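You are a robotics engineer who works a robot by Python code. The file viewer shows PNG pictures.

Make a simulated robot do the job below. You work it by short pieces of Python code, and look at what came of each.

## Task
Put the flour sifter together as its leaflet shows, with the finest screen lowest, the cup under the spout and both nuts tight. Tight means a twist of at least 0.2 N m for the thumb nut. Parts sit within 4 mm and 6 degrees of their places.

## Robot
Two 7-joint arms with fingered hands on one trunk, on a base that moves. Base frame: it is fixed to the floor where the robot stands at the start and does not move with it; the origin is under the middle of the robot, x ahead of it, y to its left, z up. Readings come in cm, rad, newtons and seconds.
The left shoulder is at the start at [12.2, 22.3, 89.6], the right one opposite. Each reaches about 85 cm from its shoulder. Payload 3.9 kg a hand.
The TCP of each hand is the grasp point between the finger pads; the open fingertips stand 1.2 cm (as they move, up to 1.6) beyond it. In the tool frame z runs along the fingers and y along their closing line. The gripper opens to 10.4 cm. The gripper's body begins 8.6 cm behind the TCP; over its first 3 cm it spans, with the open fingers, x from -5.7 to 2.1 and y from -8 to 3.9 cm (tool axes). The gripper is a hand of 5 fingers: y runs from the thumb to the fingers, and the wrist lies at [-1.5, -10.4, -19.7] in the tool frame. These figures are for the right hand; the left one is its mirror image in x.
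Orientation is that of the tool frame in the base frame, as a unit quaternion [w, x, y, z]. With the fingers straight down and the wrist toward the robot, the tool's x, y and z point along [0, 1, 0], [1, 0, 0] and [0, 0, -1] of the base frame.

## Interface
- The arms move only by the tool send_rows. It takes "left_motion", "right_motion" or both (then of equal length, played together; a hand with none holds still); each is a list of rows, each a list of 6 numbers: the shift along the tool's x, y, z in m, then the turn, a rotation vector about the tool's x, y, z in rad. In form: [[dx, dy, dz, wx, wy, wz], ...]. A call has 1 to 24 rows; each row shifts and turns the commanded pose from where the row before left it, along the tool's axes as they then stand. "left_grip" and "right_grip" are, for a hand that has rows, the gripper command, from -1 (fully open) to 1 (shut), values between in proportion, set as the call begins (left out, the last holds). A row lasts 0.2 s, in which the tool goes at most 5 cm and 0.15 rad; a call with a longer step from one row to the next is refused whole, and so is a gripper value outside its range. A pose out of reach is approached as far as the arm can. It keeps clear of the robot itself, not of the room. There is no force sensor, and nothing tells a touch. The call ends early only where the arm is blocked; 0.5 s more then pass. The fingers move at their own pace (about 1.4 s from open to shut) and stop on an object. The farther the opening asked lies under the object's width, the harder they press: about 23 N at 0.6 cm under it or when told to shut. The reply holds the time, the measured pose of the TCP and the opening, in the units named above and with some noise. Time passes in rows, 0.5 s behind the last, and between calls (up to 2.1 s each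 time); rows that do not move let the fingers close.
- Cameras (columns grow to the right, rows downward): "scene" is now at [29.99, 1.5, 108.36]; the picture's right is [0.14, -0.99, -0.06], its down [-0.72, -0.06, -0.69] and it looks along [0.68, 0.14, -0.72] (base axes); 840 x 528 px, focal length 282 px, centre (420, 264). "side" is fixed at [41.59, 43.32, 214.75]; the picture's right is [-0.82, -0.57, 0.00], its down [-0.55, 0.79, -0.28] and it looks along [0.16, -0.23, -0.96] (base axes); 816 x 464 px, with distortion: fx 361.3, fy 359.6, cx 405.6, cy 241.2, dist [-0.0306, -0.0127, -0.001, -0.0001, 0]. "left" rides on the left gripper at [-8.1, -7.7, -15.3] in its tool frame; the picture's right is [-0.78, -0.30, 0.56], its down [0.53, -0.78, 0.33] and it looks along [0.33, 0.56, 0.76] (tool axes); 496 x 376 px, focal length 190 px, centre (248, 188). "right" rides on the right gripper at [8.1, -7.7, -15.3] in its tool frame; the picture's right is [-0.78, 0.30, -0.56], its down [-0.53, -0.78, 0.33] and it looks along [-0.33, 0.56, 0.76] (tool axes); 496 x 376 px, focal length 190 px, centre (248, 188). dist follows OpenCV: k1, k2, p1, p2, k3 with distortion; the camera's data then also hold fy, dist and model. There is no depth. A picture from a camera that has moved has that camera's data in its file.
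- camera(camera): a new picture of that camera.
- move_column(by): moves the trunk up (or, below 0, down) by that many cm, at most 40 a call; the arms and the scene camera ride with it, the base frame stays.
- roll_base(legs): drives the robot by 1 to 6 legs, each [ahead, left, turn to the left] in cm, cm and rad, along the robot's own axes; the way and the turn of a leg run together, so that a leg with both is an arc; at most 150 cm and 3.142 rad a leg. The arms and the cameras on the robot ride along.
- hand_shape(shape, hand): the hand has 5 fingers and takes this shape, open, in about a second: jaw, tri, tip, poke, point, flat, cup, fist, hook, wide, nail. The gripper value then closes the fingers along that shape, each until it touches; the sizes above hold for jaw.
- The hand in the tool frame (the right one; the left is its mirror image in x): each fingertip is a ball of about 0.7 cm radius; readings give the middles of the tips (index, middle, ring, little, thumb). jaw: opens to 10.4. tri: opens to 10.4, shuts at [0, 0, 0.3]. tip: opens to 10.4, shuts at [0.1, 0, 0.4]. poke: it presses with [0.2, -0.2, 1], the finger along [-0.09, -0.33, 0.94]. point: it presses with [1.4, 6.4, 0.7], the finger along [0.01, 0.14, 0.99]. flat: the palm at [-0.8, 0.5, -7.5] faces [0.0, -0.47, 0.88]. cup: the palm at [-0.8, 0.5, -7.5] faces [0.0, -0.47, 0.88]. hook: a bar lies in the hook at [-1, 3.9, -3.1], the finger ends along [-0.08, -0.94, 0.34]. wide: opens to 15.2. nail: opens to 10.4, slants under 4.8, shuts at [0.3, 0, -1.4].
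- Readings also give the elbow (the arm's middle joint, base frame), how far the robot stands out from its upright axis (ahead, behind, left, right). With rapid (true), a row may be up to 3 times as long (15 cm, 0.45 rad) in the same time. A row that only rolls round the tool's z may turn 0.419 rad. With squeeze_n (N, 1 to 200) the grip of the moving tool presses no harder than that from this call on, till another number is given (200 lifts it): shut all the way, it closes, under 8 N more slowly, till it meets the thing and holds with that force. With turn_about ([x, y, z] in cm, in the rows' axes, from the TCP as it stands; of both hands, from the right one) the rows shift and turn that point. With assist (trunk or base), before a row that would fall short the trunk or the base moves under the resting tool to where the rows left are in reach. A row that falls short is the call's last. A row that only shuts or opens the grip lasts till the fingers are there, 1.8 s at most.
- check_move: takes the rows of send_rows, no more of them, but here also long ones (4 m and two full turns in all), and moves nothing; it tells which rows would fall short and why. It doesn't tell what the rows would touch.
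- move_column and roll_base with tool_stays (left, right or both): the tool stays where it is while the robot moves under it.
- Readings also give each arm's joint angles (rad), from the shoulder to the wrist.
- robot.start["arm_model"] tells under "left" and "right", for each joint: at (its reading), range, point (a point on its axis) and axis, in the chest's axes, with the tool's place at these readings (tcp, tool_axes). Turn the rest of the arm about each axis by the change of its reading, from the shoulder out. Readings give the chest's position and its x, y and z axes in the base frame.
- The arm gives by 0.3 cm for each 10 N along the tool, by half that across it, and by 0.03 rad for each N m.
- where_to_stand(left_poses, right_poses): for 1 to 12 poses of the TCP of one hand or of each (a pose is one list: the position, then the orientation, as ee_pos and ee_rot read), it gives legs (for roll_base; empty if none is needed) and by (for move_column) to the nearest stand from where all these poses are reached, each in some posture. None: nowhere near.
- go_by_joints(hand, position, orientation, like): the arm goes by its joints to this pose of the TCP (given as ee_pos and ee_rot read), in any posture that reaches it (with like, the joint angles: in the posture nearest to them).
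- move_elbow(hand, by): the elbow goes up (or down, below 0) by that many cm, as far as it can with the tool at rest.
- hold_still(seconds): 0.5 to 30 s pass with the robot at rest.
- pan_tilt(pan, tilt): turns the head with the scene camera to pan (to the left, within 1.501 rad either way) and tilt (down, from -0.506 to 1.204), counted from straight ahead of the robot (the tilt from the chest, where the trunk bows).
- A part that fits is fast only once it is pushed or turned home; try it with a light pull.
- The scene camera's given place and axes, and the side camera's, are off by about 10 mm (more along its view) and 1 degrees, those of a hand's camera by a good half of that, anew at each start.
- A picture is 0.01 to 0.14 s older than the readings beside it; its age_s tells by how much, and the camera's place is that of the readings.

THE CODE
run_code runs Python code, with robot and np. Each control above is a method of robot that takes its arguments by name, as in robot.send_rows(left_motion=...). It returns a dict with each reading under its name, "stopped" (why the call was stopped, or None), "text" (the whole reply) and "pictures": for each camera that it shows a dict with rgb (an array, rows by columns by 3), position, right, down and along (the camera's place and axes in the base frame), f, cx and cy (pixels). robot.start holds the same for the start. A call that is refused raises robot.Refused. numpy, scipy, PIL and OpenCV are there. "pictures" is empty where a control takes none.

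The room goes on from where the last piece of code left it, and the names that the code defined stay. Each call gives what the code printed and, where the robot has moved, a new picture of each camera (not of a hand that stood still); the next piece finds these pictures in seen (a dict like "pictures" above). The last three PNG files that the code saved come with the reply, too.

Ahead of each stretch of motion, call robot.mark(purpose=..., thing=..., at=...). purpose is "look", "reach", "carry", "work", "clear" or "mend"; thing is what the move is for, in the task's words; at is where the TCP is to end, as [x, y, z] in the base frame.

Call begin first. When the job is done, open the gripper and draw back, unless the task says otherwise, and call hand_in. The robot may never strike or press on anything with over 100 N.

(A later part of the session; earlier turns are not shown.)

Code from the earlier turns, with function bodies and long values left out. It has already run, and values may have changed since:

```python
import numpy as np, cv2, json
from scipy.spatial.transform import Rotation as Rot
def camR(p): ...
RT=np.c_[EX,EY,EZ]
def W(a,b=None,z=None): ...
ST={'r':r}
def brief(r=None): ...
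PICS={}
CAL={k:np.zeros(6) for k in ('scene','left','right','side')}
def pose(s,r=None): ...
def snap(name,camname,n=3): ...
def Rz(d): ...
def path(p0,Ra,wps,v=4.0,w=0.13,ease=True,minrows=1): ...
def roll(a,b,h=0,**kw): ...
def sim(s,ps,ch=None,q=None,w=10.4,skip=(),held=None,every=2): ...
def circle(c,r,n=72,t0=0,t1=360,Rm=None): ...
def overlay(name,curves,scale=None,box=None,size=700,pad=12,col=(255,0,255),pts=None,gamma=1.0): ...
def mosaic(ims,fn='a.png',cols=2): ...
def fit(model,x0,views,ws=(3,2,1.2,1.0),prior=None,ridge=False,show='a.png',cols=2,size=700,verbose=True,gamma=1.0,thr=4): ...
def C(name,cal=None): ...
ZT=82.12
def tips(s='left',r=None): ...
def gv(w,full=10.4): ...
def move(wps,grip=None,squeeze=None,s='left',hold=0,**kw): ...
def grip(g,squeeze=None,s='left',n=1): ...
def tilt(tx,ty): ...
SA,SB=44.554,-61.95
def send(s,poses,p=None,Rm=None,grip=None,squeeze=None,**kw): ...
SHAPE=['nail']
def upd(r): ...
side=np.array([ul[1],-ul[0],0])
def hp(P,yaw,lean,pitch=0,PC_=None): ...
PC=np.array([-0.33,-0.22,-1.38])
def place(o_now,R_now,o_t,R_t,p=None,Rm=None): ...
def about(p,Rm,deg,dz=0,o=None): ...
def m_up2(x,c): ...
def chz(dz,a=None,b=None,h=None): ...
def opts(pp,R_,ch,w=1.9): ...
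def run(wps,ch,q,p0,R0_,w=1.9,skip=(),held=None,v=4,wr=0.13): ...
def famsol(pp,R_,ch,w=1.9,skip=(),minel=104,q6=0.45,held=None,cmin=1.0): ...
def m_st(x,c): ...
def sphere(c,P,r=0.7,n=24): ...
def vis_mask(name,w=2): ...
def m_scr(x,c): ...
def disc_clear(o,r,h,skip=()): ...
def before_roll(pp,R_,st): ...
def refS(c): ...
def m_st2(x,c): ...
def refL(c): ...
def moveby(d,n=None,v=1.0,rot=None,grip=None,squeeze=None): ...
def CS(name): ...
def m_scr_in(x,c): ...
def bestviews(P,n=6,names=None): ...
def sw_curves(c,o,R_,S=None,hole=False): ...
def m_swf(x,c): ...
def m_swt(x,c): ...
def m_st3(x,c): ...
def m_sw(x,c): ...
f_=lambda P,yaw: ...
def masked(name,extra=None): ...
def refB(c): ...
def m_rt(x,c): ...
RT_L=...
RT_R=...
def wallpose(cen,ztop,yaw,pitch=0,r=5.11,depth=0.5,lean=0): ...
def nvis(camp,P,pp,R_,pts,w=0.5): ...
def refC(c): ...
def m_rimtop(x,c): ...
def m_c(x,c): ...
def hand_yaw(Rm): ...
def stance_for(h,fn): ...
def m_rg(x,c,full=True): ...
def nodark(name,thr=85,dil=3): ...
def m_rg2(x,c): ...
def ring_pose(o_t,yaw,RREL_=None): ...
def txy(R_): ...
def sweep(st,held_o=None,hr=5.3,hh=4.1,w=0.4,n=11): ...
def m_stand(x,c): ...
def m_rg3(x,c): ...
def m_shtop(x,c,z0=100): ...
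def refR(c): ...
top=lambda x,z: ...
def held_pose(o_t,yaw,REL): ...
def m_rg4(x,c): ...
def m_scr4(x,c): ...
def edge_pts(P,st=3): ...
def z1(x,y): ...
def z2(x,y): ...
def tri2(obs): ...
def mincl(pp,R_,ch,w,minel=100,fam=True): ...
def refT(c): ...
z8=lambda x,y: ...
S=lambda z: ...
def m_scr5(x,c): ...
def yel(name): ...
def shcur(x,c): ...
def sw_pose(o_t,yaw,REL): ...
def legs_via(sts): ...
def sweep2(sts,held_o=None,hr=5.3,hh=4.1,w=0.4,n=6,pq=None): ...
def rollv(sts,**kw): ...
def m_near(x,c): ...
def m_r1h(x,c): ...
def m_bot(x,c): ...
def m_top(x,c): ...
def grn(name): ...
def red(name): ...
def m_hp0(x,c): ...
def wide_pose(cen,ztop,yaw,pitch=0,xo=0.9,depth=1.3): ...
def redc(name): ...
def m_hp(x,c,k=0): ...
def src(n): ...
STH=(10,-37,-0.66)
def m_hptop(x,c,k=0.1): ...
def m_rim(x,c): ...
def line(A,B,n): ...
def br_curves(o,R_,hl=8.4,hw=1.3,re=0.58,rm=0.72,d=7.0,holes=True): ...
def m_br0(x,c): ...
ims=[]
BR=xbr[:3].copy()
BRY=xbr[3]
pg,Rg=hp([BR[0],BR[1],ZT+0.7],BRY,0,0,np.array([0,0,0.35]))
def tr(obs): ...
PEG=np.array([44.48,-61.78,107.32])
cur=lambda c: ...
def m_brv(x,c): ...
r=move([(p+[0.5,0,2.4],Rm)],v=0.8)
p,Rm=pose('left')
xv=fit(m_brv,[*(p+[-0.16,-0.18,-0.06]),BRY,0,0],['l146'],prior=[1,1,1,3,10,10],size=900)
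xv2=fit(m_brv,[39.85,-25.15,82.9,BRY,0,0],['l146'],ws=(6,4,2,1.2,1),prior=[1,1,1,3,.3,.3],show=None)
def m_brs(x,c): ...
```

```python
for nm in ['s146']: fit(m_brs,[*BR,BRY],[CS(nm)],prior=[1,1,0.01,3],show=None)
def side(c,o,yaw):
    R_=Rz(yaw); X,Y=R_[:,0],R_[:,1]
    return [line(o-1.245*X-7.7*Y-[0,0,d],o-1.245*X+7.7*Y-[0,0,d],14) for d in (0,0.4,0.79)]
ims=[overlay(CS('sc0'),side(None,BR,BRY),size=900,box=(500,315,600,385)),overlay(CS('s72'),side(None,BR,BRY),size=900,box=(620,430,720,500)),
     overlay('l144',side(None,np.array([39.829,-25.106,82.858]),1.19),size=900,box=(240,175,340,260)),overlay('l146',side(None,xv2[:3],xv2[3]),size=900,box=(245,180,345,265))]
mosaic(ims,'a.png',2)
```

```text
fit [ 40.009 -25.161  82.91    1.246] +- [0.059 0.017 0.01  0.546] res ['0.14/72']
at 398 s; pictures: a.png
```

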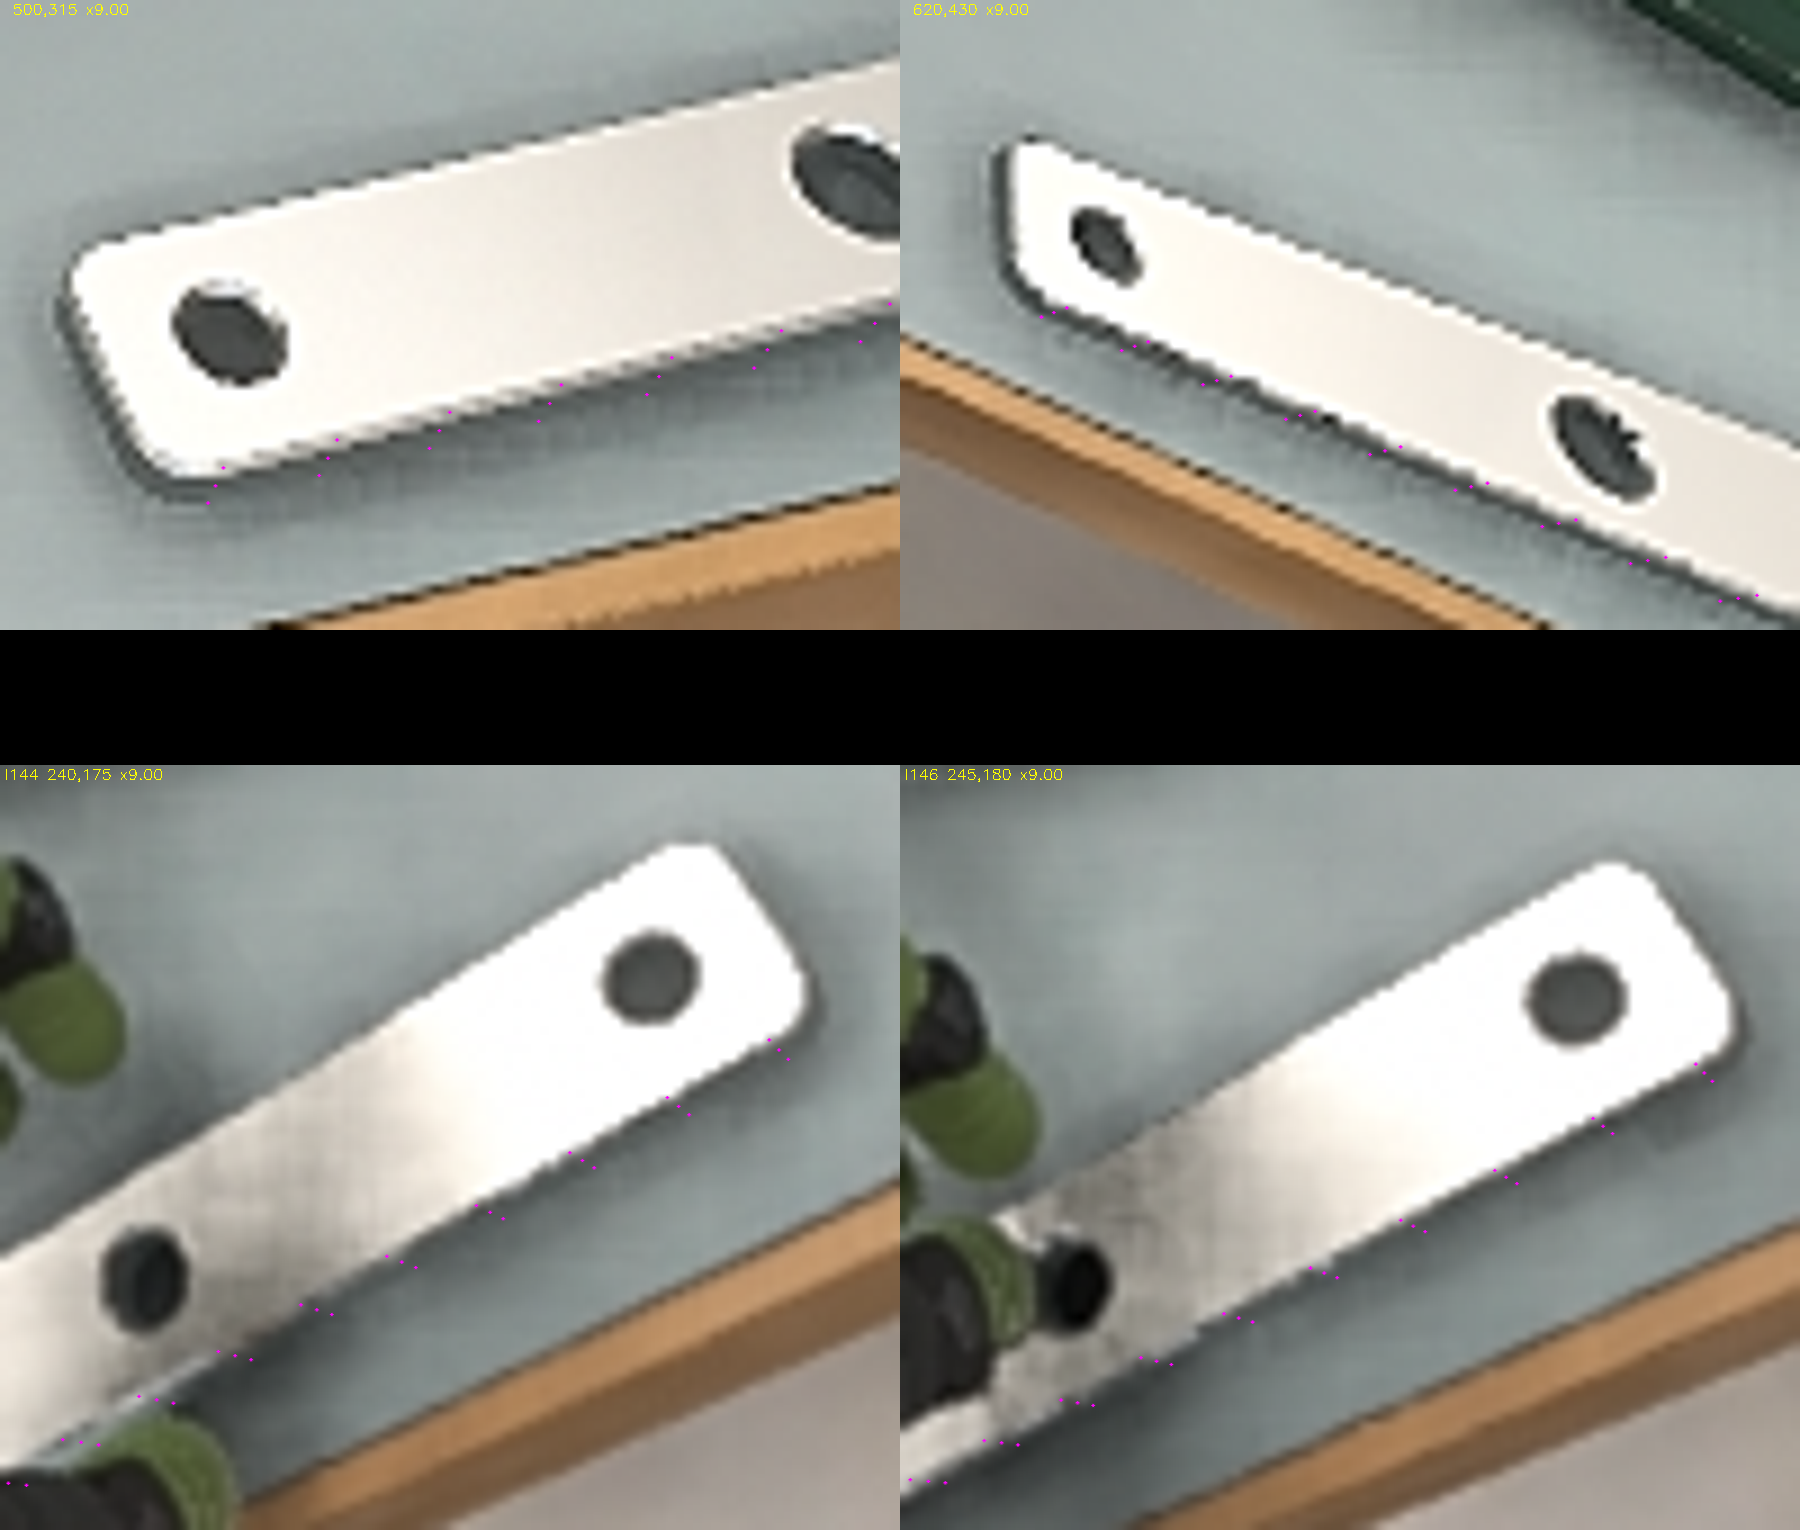

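```python
robot.mark(purpose='mend',thing='bridge',at=W(BR[0],BR[1],81.5).tolist())
p,Rm=pose('left')
r=move([(p+[-0.8,0,0.8],Rm)],v=1.5)
r=upd(robot.hand_shape(shape='nail',hand='left')); SHAPE[0]='nail'; print(r['left_fingertips'])
pn,Rn=hp([39.96,-25.16,ZT+0.68+1.3],1.1,0,0,PC)
r=move([(pn+[0,0,0.9],Rn)],v=0.5,grip=gv(3.5)); brief(r); print(r['left_fingertips']); print(tips())
snap('l147','left')
xv=fit(m_brv,[39.96,-25.15,82.85,BRY,0,0],['l147'],prior=[1,1,1,3,.3,.3],show=None)
cl=C('l147'); mosaic([overlay(cl,[k[::2] for k in m_brv(xv,cl)]+[tips()[[0,1,4]]],size=1000)],'a.png',1)
```

```text
[[-0.25, 5.12, 0.54], [0.88, -0.48, -4.43], [2.47, -0.64, -5.72], [3.58, -0.77, -6.28], [0.0, -5.63, 0.28]]
t 401.8 robot a,b [  0.144 -23.622] h 0.121 trunk [-27.1, 12.1] out [46.0, 38.4, 38.8, 40.3] head [-0.002, 0.749]
  left T [ 40.268 -24.971  83.64 ] w 3.52 nail q [1.785, 0.34, -2.183, 2.168, -2.344, 1.391, -0.873] elbowT [ 39.8     0.403 119.14 ]
  right T [ -9.536 -52.008  34.53 ] w 10.37 jaw q [-0.232, 0.365, -0.625, 0.737, 0.436, -0.475, 0.553] elbowT [-10.97  -55.177  85.45 ]
[[-0.18, 2.49, -1.42], [0.94, -0.44, -4.73], [2.51, -0.73, -5.63], [3.66, -0.82, -6.15], [-0.16, -2.56, -1.45]]
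[[ 42.76  -25.098  85.062]
 [ 39.811 -24.004  88.363]
 [ 39.493 -22.433  89.252]
 [ 39.383 -21.281  89.763]
 [ 37.711 -25.164  85.091]]
fit [ 40.043 -25.107  82.62    1.173  -0.246   0.02 ] +- [0.015 0.008 0.032 0.144 0.269 0.268] res ['0.13/123']
at 402 s; pictures: scene, left, side, a.png
```

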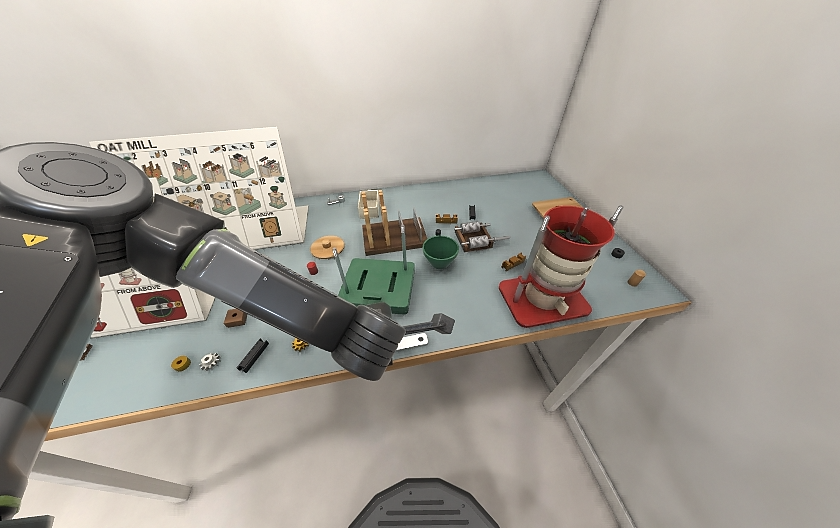

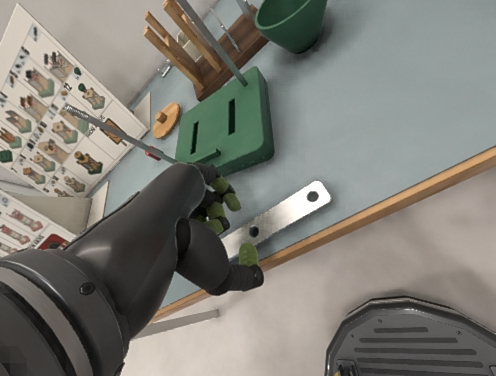

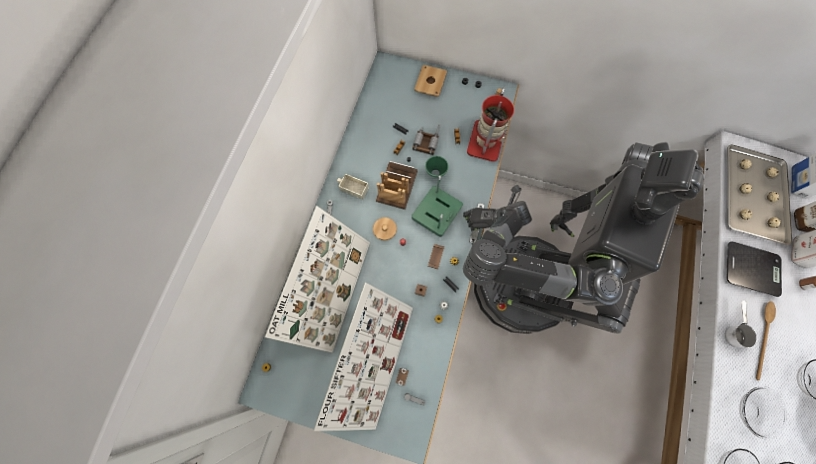

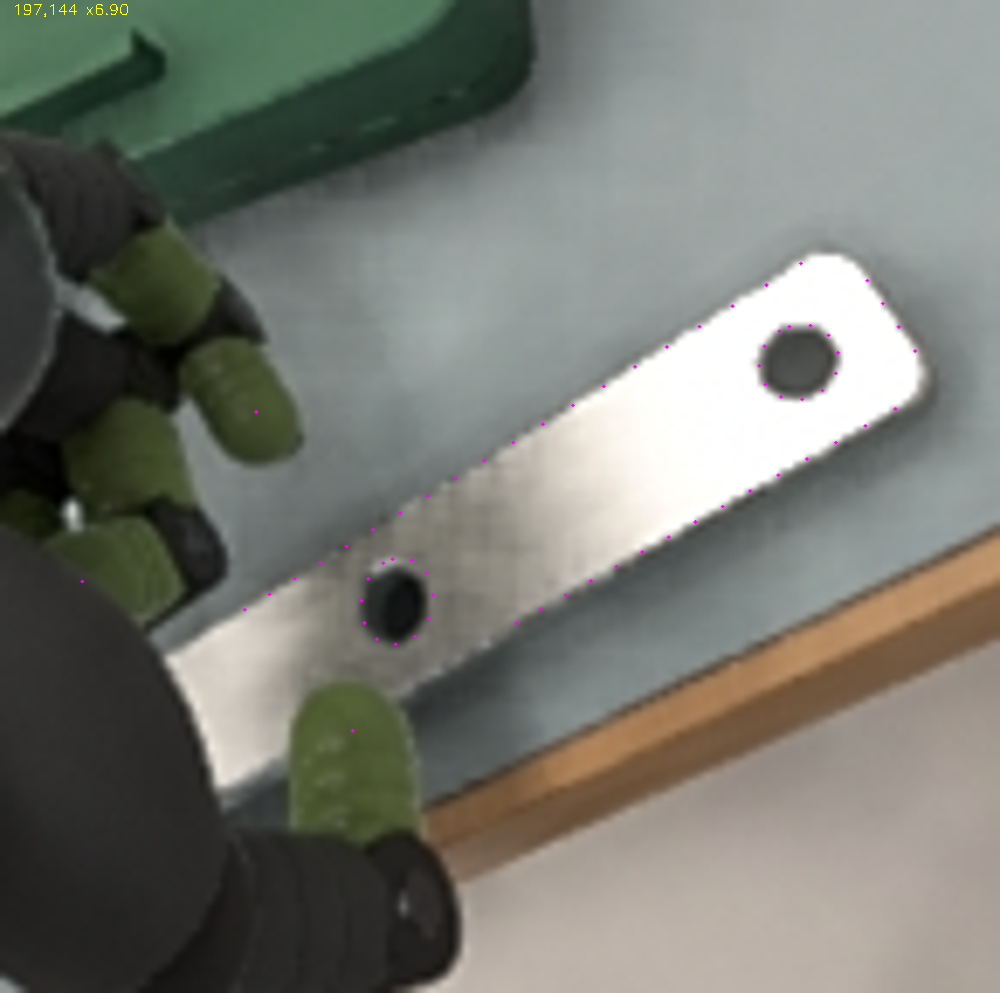

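```python
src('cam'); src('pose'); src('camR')
rs=[robot.camera(camera='left') for i in range(8)]
for r_ in rs:
    p_,R_=pose('left',r_); pc=r_['pictures']['left']
    print(p_, txy(R_@Rg.T), R_.T@(RT.T@np.array(pc['position'])-p_), R_.T@RT.T@np.array(pc['along']), r_['time'], r_['left_joint angles'])
```

```text
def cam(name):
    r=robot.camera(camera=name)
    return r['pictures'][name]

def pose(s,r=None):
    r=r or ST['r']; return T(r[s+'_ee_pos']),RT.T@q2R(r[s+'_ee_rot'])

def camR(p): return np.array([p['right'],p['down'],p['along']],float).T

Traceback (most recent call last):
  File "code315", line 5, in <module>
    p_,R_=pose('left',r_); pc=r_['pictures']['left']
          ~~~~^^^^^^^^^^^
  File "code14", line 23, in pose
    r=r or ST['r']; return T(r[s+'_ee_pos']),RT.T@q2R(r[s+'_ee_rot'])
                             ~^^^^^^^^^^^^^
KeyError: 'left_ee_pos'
at 402 s; pictures: none, as the robot has not moved
```

```python
print(rs[0].keys(), rs[0]['text'])
p_,R_=pose('left')
for r_ in rs:
    pc=r_['pictures']['left']; print(R_.T@(RT.T@np.array(pc['position'])-p_), R_.T@RT.T@np.array(pc['along']), R_.T@RT.T@np.array(pc['right']))
pc=ST['r']['pictures'].get('left'); 
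if pc: print('move',R_.T@(RT.T@np.array(pc['position'])-p_), R_.T@RT.T@np.array(pc['along']), R_.T@RT.T@np.array(pc['right']))
pc=PICS['l147']; print('snap',R_.T@(RT.T@np.array(pc['position'])-p_), R_.T@RT.T@np.array(pc['along']), R_.T@RT.T@np.array(pc['right']))
```

```text
dict_keys(['stopped', 'text', 'taken', 'pictures']) taken
[ -8.041  -7.737 -15.164] [0.336 0.555 0.761] [-0.776 -0.295  0.558]
[ -8.041  -7.737 -15.164] [0.336 0.555 0.761] [-0.776 -0.295  0.558]
[ -8.041  -7.737 -15.164] [0.336 0.555 0.761] [-0.776 -0.295  0.558]
[ -8.041  -7.737 -15.164] [0.336 0.555 0.761] [-0.776 -0.295  0.558]
[ -8.041  -7.737 -15.164] [0.336 0.555 0.761] [-0.776 -0.295  0.558]
[ -8.041  -7.737 -15.164] [0.336 0.555 0.761] [-0.776 -0.295  0.558]
[ -8.041  -7.737 -15.164] [0.336 0.555 0.761] [-0.776 -0.295  0.558]
[ -8.041  -7.737 -15.164] [0.336 0.555 0.761] [-0.776 -0.295  0.558]
snap [ -8.041  -7.737 -15.164] [0.336 0.555 0.761] [-0.776 -0.295  0.558]
at 402 s; pictures: none, as the robot has not moved
```

```python
MNT=[]
def addmnt():
    pc=robot.camera(camera='left')['pictures']['left']; p_,R_=pose('left'); MNT.append((R_.T@(RT.T@np.array(pc['position'])-p_),R_.T@RT.T@camR(pc)))
addmnt()
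def mount():
    U,_,Vt=np.linalg.svd(np.mean([m[1] for m in MNT],0)); return np.array([-8.1,-7.7,-15.3]),U@Vt
def CT(name,p=None,Rm=None):
    """hand camera placed by the fixed mount on tool pose (p,Rm)"""
    if p is None: p,Rm=pose('left')
    mp,mR=mount(); d=CAL['left']; R0_=Rm@mR; q=dict(PICS[name]); q['position']=p+Rm@mp+R0_@d[:3]; R_=R0_@Rot.from_rotvec(d[3:]).as_matrix()
    q['right'],q['down'],q['along']=R_[:,0],R_[:,1],R_[:,2]; return q
for nm,pp in [('l144',[39.819,-25.306,84.68]),('l145',[39.917,-24.949,83.09]),('l146',[40.695,-25.081,85.54]),('l147',[40.268,-24.971,83.64])]:
    c=CT(nm,np.array(pp),Rg); xv=fit(m_brv,[39.96,-25.15,82.8,BRY,0,0],[c],ws=(4,2,1.2,1),prior=[1,1,1,3,.3,.3],show=None,verbose=False); print(nm,xv,xv[:3]-pp)
```

```text
l144 [ 39.745 -25.267  83.091   1.249   0.071   0.241] [-0.074  0.039 -1.589]
l145 [ 39.679 -25.053  82.905   0.966   0.189   0.412] [-0.238 -0.104 -0.185]
l146 [ 40.021 -25.232  83.025   0.646   0.138   0.277] [-0.674 -0.151 -2.515]
l147 [ 40.08  -25.161  82.756   1.013  -0.182   0.064] [-0.188 -0.19  -0.884]
at 402 s; pictures: none, as the robot has not moved
```

```python
p,Rm=pose('left')
r=move([(p+[-0.08,0.03,-2.36],Rm)],v=0.8); print(tips()[[0,4]])
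r=grip(1,squeeze=6,n=1); brief(r); print(tips()[[0,1,4]]); addmnt()
snap('l148','left'); p,Rm=pose('left'); c=CT('l148')
xv=fit(m_brv,[39.96,-25.15,82.9,BRY,0,0],[c],prior=[1,1,1,3,5,5],show=None); print(xv[:3]-p)
mosaic([overlay(c,[k[::2] for k in m_brv(xv,c)]+[tips()[[0,1,4]]],size=1000)],'a.png',1)
```

```text
[[ 42.84  -25.05   82.792]
 [ 37.79  -25.117  82.821]]
width 2.03 [[-0.33, 1.75, -1.43], [0.91, -0.43, -5.34], [2.53, -0.74, -6.13], [3.62, -0.82, -6.58], [-0.31, -1.96, -1.58]]
t 404.6 robot a,b [  0.144 -23.622] h 0.121 trunk [-27.1, 12.1] out [45.4, 38.4, 38.4, 40.3] head [-0.002, 0.749]
  left T [ 40.297 -24.917  81.39 ] w 2.03 nail q [1.733, 0.326, -2.213, 2.135, -2.402, 1.381, -0.853] elbowT [ 39.892   0.172 117.86 ]
  right T [ -9.546 -52.005  34.53 ] w 10.37 jaw q [-0.232, 0.365, -0.625, 0.737, 0.436, -0.475, 0.553] elbowT [-10.97  -55.177  85.45 ]
[[ 42.053 -25.209  82.82 ]
 [ 39.856 -23.985  86.725]
 [ 38.344 -25.252  82.974]]
fit [ 40.017 -25.303  83.106   1.886  -0.418   1.978] +- [0.016 0.008 0.027 0.346 0.619 0.52 ] res ['0.11/117']
[-0.279 -0.386  1.716]
at 405 s; pictures: scene, left, side, a.png
```

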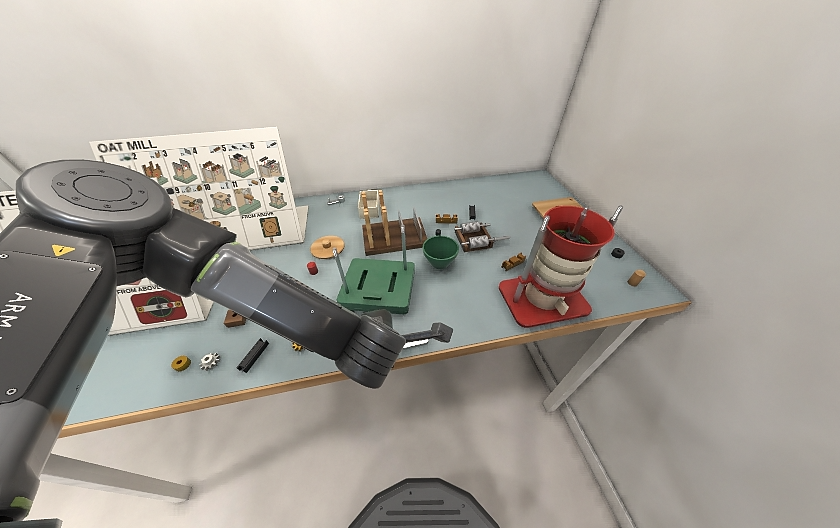

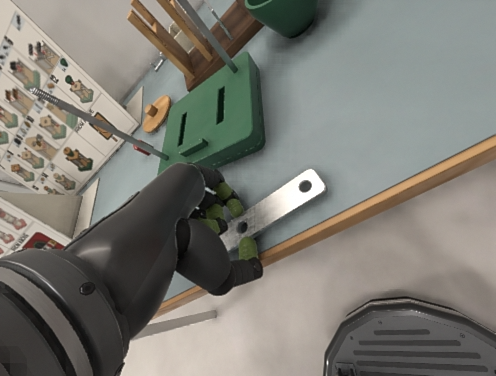

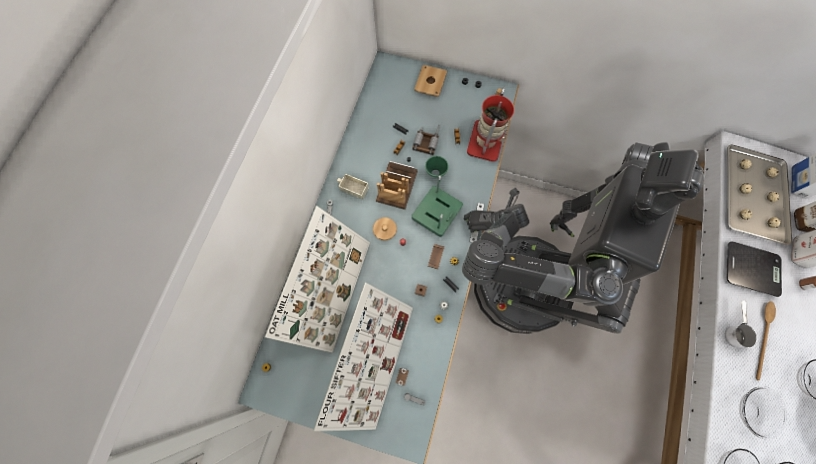

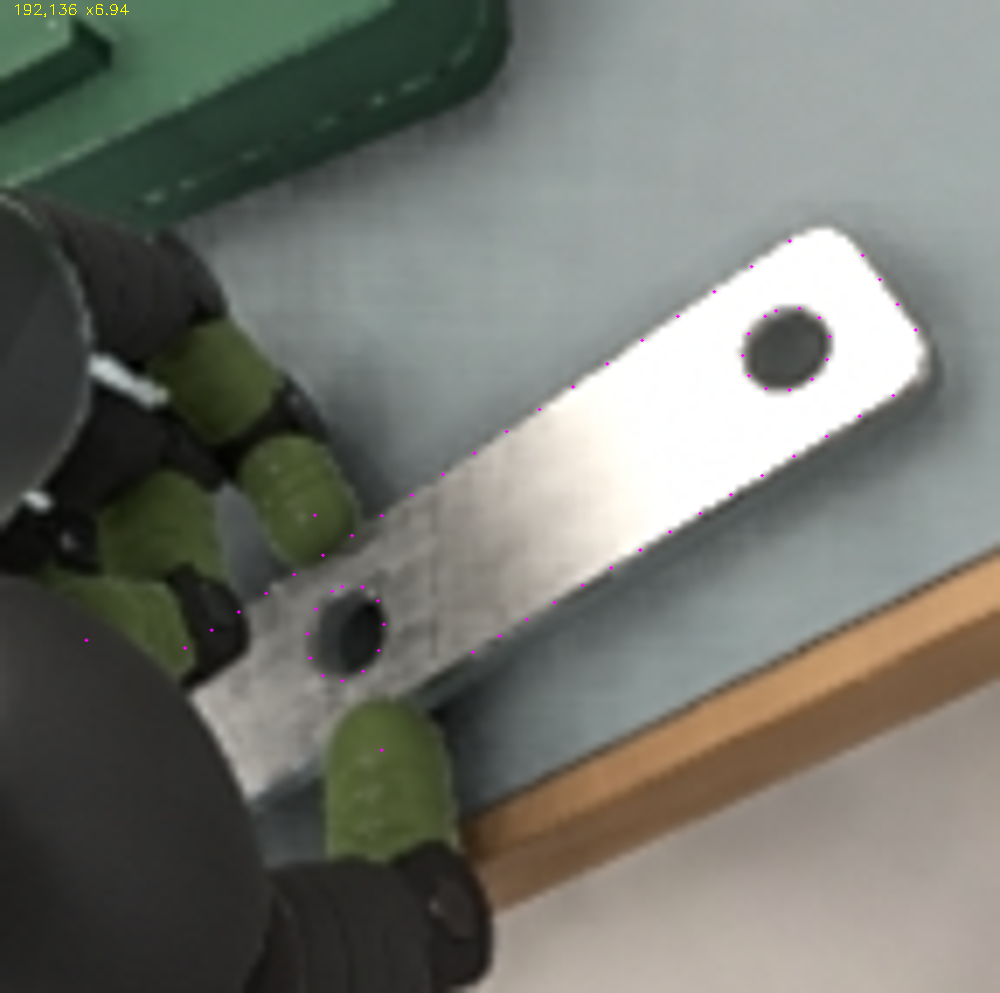

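```python
robot.mark(purpose='carry',thing='bridge',at=W(SA,SB,103.3).tolist())
p,Rm=pose('left')
r=move([(p+[0,0,1.6],Rm)],v=0.8,ease=False); brief(r); print(r['left_fingertips']); addmnt()
snap('l149','left'); snap('s149','scene'); p,Rm=pose('left'); c=CT('l149')
xv=fit(m_brv,[*(p+[-0.25,-0.35,1.65]),1.5,0,0],[c],ws=(5,3,2,1.2,1),prior=[1,1,1,3,10,10],show=None); print(xv[:3]-p)
mosaic([overlay(c,[k[::2] for k in m_brv(xv,c)]+[tips()[[0,1,4]]],size=1000)],'a.png',1)
```

```text
t 405.5 robot a,b [  0.144 -23.622] h 0.121 trunk [-27.1, 12.1] out [45.5, 38.4, 38.8, 40.3] head [-0.002, 0.749]
  left T [ 40.316 -24.86   82.98 ] w 2.04 nail q [1.77, 0.34, -2.19, 2.161, -2.363, 1.389, -0.871] elbowT [ 39.598   0.397 118.85 ]
  right T [ -9.546 -52.005  34.54 ] w 10.37 jaw q [-0.232, 0.365, -0.625, 0.737, 0.436, -0.475, 0.553] elbowT [-10.97  -55.177  85.45 ]
[[-0.31, 1.68, -1.29], [0.88, -0.34, -6.01], [2.45, -0.45, -6.49], [3.69, -0.61, -7.02], [-0.33, -1.95, -1.54]]
fit [ 40.176 -25.235  84.56    1.935   0.632   2.392] +- [0.018 0.008 0.033 0.362 0.652 0.493] res ['0.12/119']
[-0.14  -0.375  1.58 ]
at 405 s; pictures: scene, left, side, a.png
```

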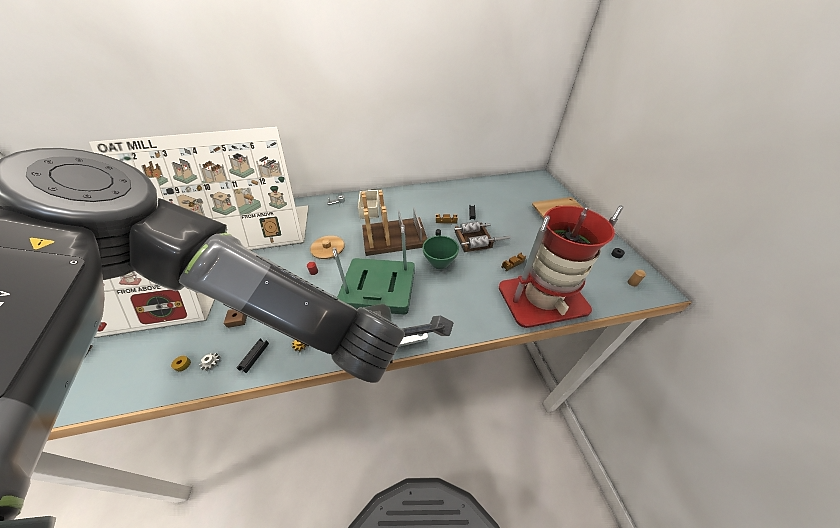

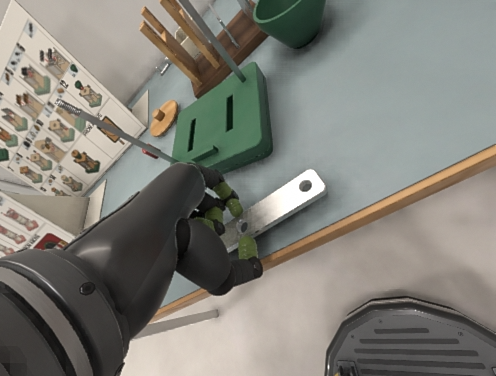

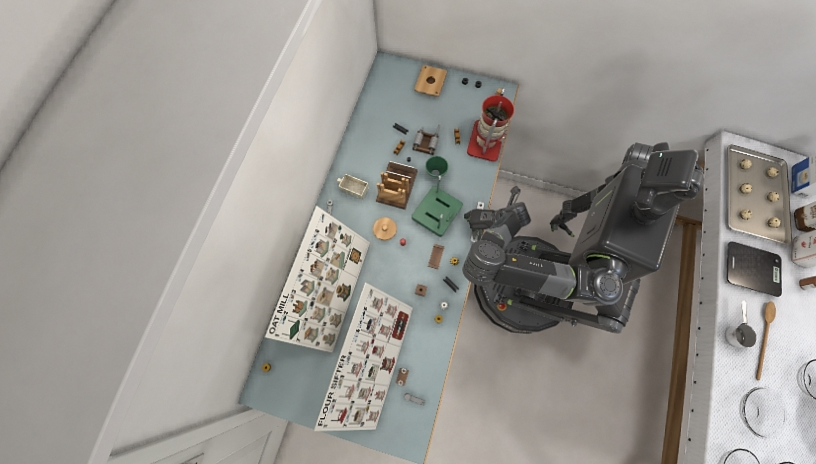

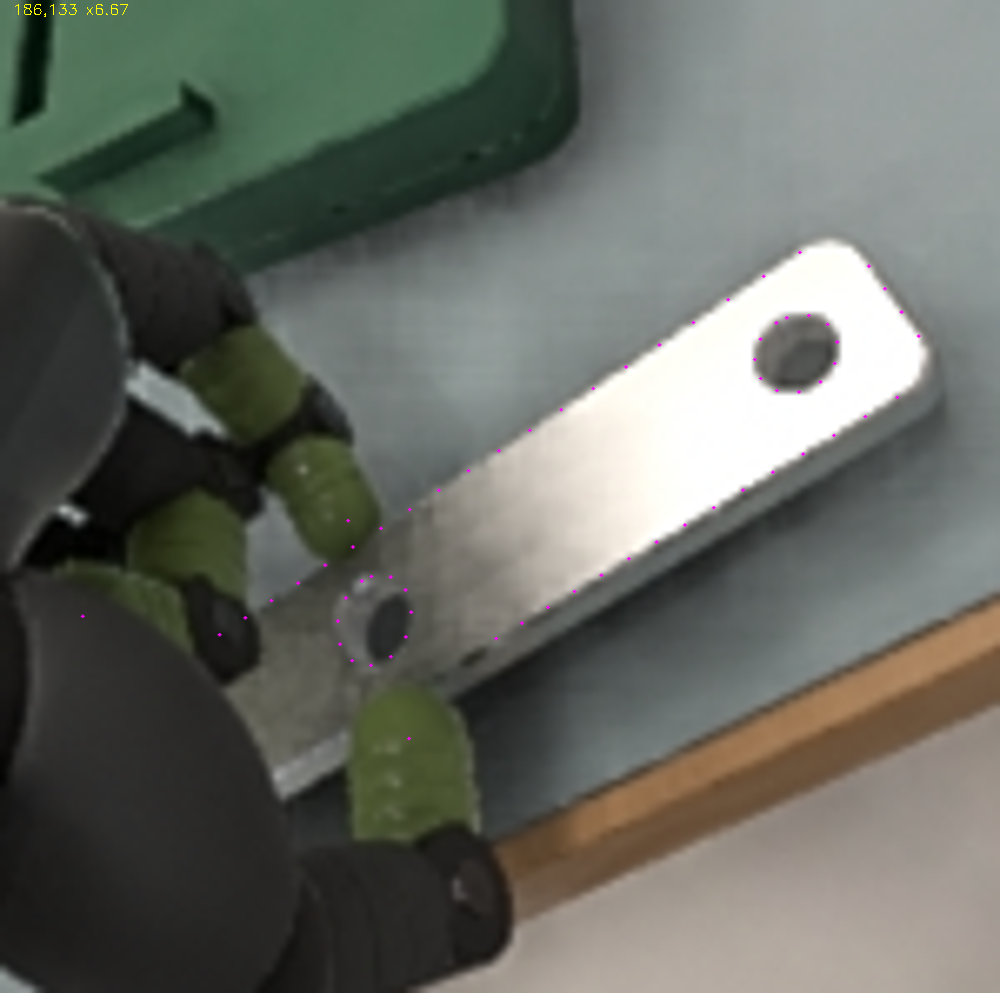

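```python
p,Rm=pose('left')
BRREL=(Rm.T@(xv[:3]-p),Rm.T@tilt(xv[4],xv[5]*0.5)@Rz(xv[3]))
def br_pose(o_t,yaw=0,REL=None):
    oo,RR=BRREL if REL is None else REL; Rh=Rz(yaw)@RR.T; return np.array(o_t,float)-Rh@oo,Rh
ph,Rh=br_pose([SA,SB+1.5,110.2])
pb,Rb=before_roll(ph,Rh,STH); print(pb,hand_yaw(Rb))
wps=[(p+[0.3,0,4],Rm),(p+[1.2,-1,16],Rz(8)@Rm),(pb,Rb)]
ps=path(p,Rm,wps,v=2.5,w=0.06); qe=sim('left',ps,w=2.4,every=3)
print(min(disc_clear(pp+R_@BRREL[0]-[0,0,0.8],8.4,0.8) for pp,R_ in ps))
sweep2([STH],held_o=BRREL[0],hr=8.4,hh=0.8,w=2.4,pq=(pb,Rb,qe))
r=grip(1,squeeze=10,n=1)
r=send('left',ps,p,Rm); brief(r); print(r['left_fingertips']); addmnt()
snap('l150','left'); snap('s150','scene'); p,Rm=pose('left'); c=CT('l150'); o=p+Rm@BRREL[0]
xv=fit(m_brv,[*o,hand_yaw(Rm)+0.5,0,0],[c],ws=(5,3,2,1.2,1),prior=[1,1,1,3,10,10],show=None); print(o,xv[:3]-o,hand_yaw(Rm))
cs=CS('s150')
mosaic([overlay(c,[k[::2] for k in m_brv(xv,c)]+[tips()[[0,1,4]]],size=900),overlay(cs,[k[::2] for k in br_curves(xv[:3],tilt(xv[4],xv[5])@Rz(xv[3]),8.33,1.245,0.534,0.657)],size=900)],'a.png',2)
```

```text
[ 41.526 -28.897 108.619] 25.412364755816014
0 [ 40. -25.  84.] [ 1.8   0.35 -2.17  2.16 -2.33  1.38 -0.9 ]  el [ 39.   1. 120.] 5.2 little-gbase
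3 [ 41. -25.  91.] [ 1.95  0.38 -2.06  2.19 -2.11  1.43 -0.97]  el [ 38.   2. 125.] 8.4 index-gbase
6 [ 42. -26.  98.] [ 2.08  0.38 -1.94  2.15 -1.88  1.5  -1.02]  el [ 36.   2. 128.] 10.5 little-grodL
9 [ 42. -27. 104.] [ 2.17  0.32 -1.84  2.03 -1.69  1.63 -0.98]  el [ 35.   0. 132.] 14.0 index-grodL
12 [ 42. -29. 109.] [ 2.24  0.23 -1.79  1.89 -1.56  1.73 -0.94]  el [ 34.  -2. 134.] 17.2 index-grodL
(np.float64(-0.16585797455546003), 'gbase')
(3,-26,-0.29) leg 74 tcp [ 43. -35. 109.] 16.2 index-grodR  held 11.0 rodL
(5,-28,-0.38) leg 71 tcp [ 45. -41. 109.] 12.3 thumb-rodL  held 5.2 rodL
(7,-31,-0.48) leg 68 tcp [ 45. -47. 109.] 6.4 thumb-rodL  held 2.3 rodL
(9,-34,-0.57) leg 64 tcp [ 45. -54. 109.] 1.9 thumb-rodL  held 1.7 shaft
(10,-37,-0.66) leg 61 tcp [ 45. -60. 109.] 1.9 thumb-shaft  held 1.7 shaft
width 2.01 [[-0.31, 1.68, -1.29], [0.88, -0.34, -6.01], [2.52, -0.37, -6.48], [3.69, -0.61, -7.02], [-0.21, -1.91, -1.42]]
t 408.9 robot a,b [  0.144 -23.622] h 0.121 trunk [-27.1, 12.1] out [46.6, 38.4, 34.0, 40.4] head [-0.002, 0.749]
  left T [ 41.248 -28.869 108.68 ] w 2.0 nail q [2.244, 0.237, -1.78, 1.911, -1.553, 1.731, -0.932] elbowT [ 34.347  -2.242 133.92 ]
  right T [ -9.54  -52.017  34.53 ] w 10.37 jaw q [-0.234, 0.367, -0.623, 0.74, 0.435, -0.476, 0.555] elbowT [-11.197 -55.165  85.14 ]
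[[-0.31, 1.68, -1.29], [0.88, -0.34, -6.01], [2.52, -0.37, -6.48], [3.69, -0.61, -7.02], [-0.21, -1.91, -1.42]]
fit [ 41.068 -29.387 110.431  26.437   3.686  -2.769] +- [0.015 0.012 0.03  0.375 0.864 0.457] res ['0.17/120']
[ 41.239 -29.269 110.26 ] [-0.171 -0.119  0.17 ] 25.309952995560714
at 409 s; pictures: scene, left, side, a.png
```

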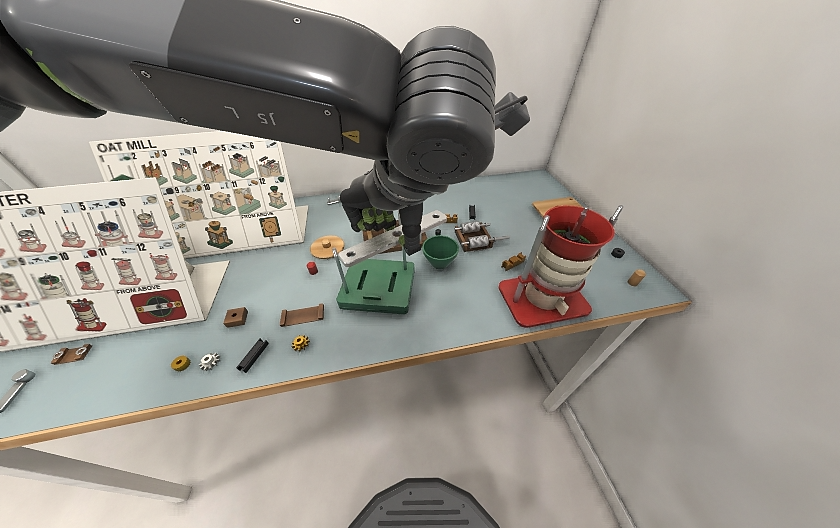

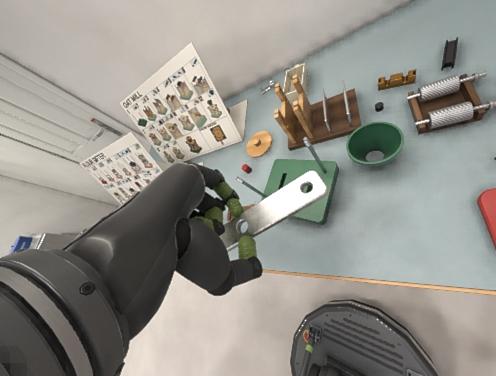

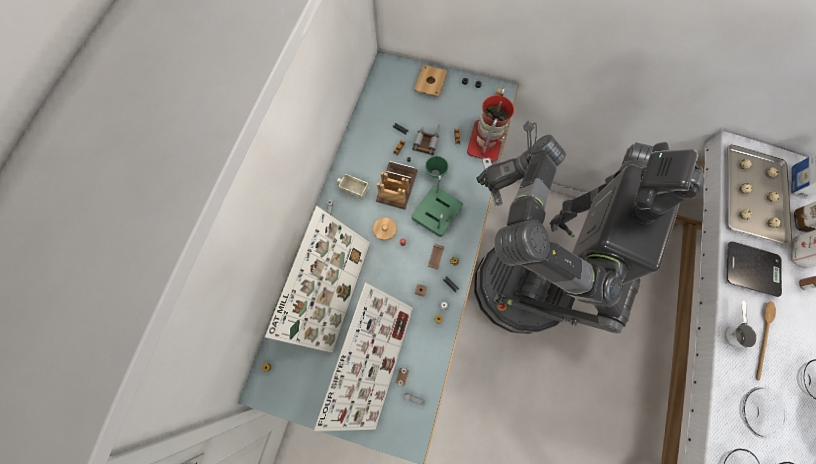

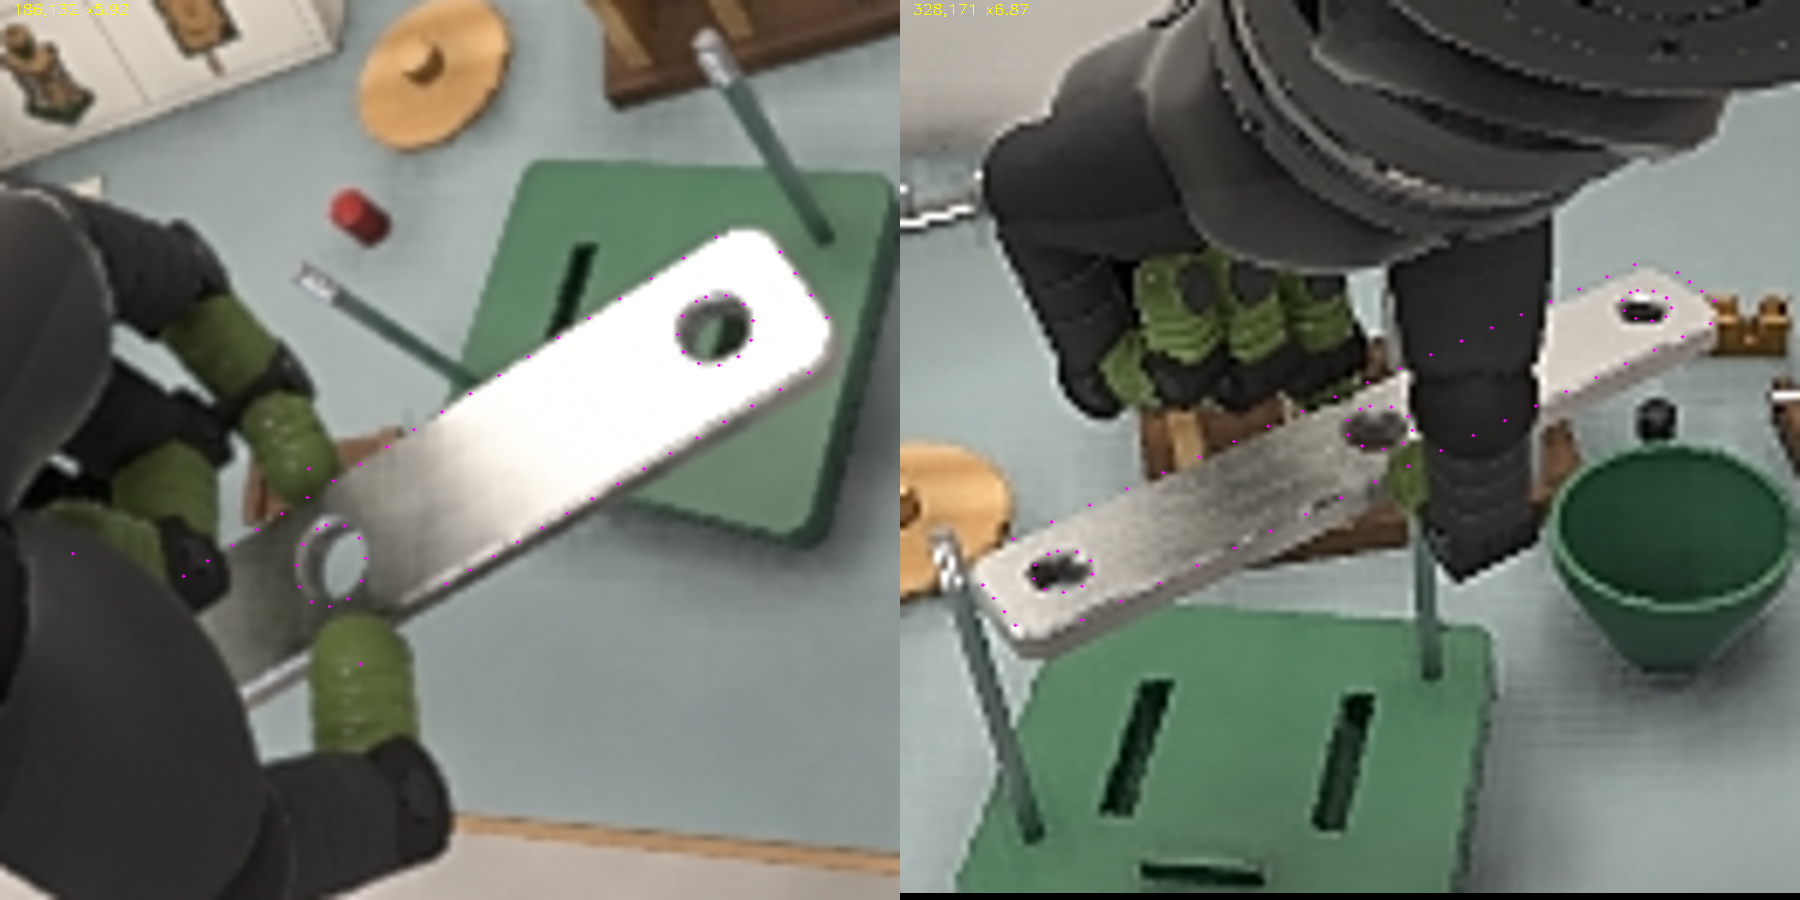

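```python
r=roll(*STH); brief(r); print(r['left_fingertips']); addmnt()
snap('l151','left'); snap('s151','scene'); p,Rm=pose('left'); c=CT('l151'); o=p+Rm@BRREL[0]; cs=CS('s151')
def m_brj(x,c):
    if c['cam']=='left': return m_brv(x,c)
    o=x[:3]; R_=tilt(x[4],x[5])@Rz(x[3]); X,Y=R_[:,0],R_[:,1]; hl,hw=8.33,1.245
    return [line(o+hw*X+(hl-.6)*Y,o+hw*X+1.5*Y,30),line(o-hw*X+(hl-.6)*Y,o-hw*X+2.0*Y,30),line(o+hl*Y-.7*X,o+hl*Y+.7*X,8),circle(o+7*Y,0.534,24,Rm=R_),circle(o-7*Y,0.534,24,Rm=R_),line(o-hl*Y-.7*X,o-hl*Y+.7*X,8)]
xv=fit(m_brv,[*o,hand_yaw(Rm)+1,2,-3],[c],ws=(5,3,2,1.2,1),prior=[1,1,1,3,10,10],show=None); print(o,xv[:3]-o,hand_yaw(Rm))
xj=fit(m_brj,xv,[c,cs],ws=(3,2,1.2,1),prior=[1,1,1,3,10,10],show=None)
pins=[circle(RT_L[:3],0.38,12),circle(RT_R[:3],0.38,12),circle(PEG,0.28,12)]
mosaic([overlay(c,[k[::2] for k in m_brv(xj,c)]+pins,size=900),overlay(cs,[k[::2] for k in br_curves(xj[:3],tilt(xj[4],xj[5])@Rz(xj[3]),8.33,1.245,0.534,0.657)]+pins,size=900)],'a.png',2)
```

```text
t 411.1 robot a,b [  9.603 -36.694] h -0.344 trunk [-27.1, 12.1] out [46.6, 38.4, 33.9, 40.4] head [-0.002, 0.749]
  left T [ 44.393 -60.265 108.53 ] w 2.0 nail q [2.244, 0.236, -1.78, 1.911, -1.553, 1.731, -0.932] elbowT [ 50.419 -32.983 134.08 ]
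  right T [-11.249 -57.824  34.45 ] w 10.37 jaw q [-0.234, 0.367, -0.623, 0.74, 0.435, -0.476, 0.555] elbowT [-13.964 -60.094  85.32 ]
[[-0.31, 1.68, -1.29], [0.88, -0.34, -6.01], [2.52, -0.37, -6.48], [3.69, -0.61, -7.02], [-0.21, -1.91, -1.42]]
fit [ 44.084 -60.635 110.143  -0.635   2.1    -5.676] +- [0.021 0.007 0.039 0.389 0.845 0.757] res ['0.19/122']
[ 44.208 -60.615 110.111] [-0.124 -0.02   0.032] -1.5503135345992767
fit [ 44.127 -60.609 110.229  -1.292   2.501  -3.261] +- [0.013 0.007 0.014 0.116 0.126 0.313] res ['0.32/123', '0.18/120']
at 411 s; pictures: scene, right, left, side, a.png
```

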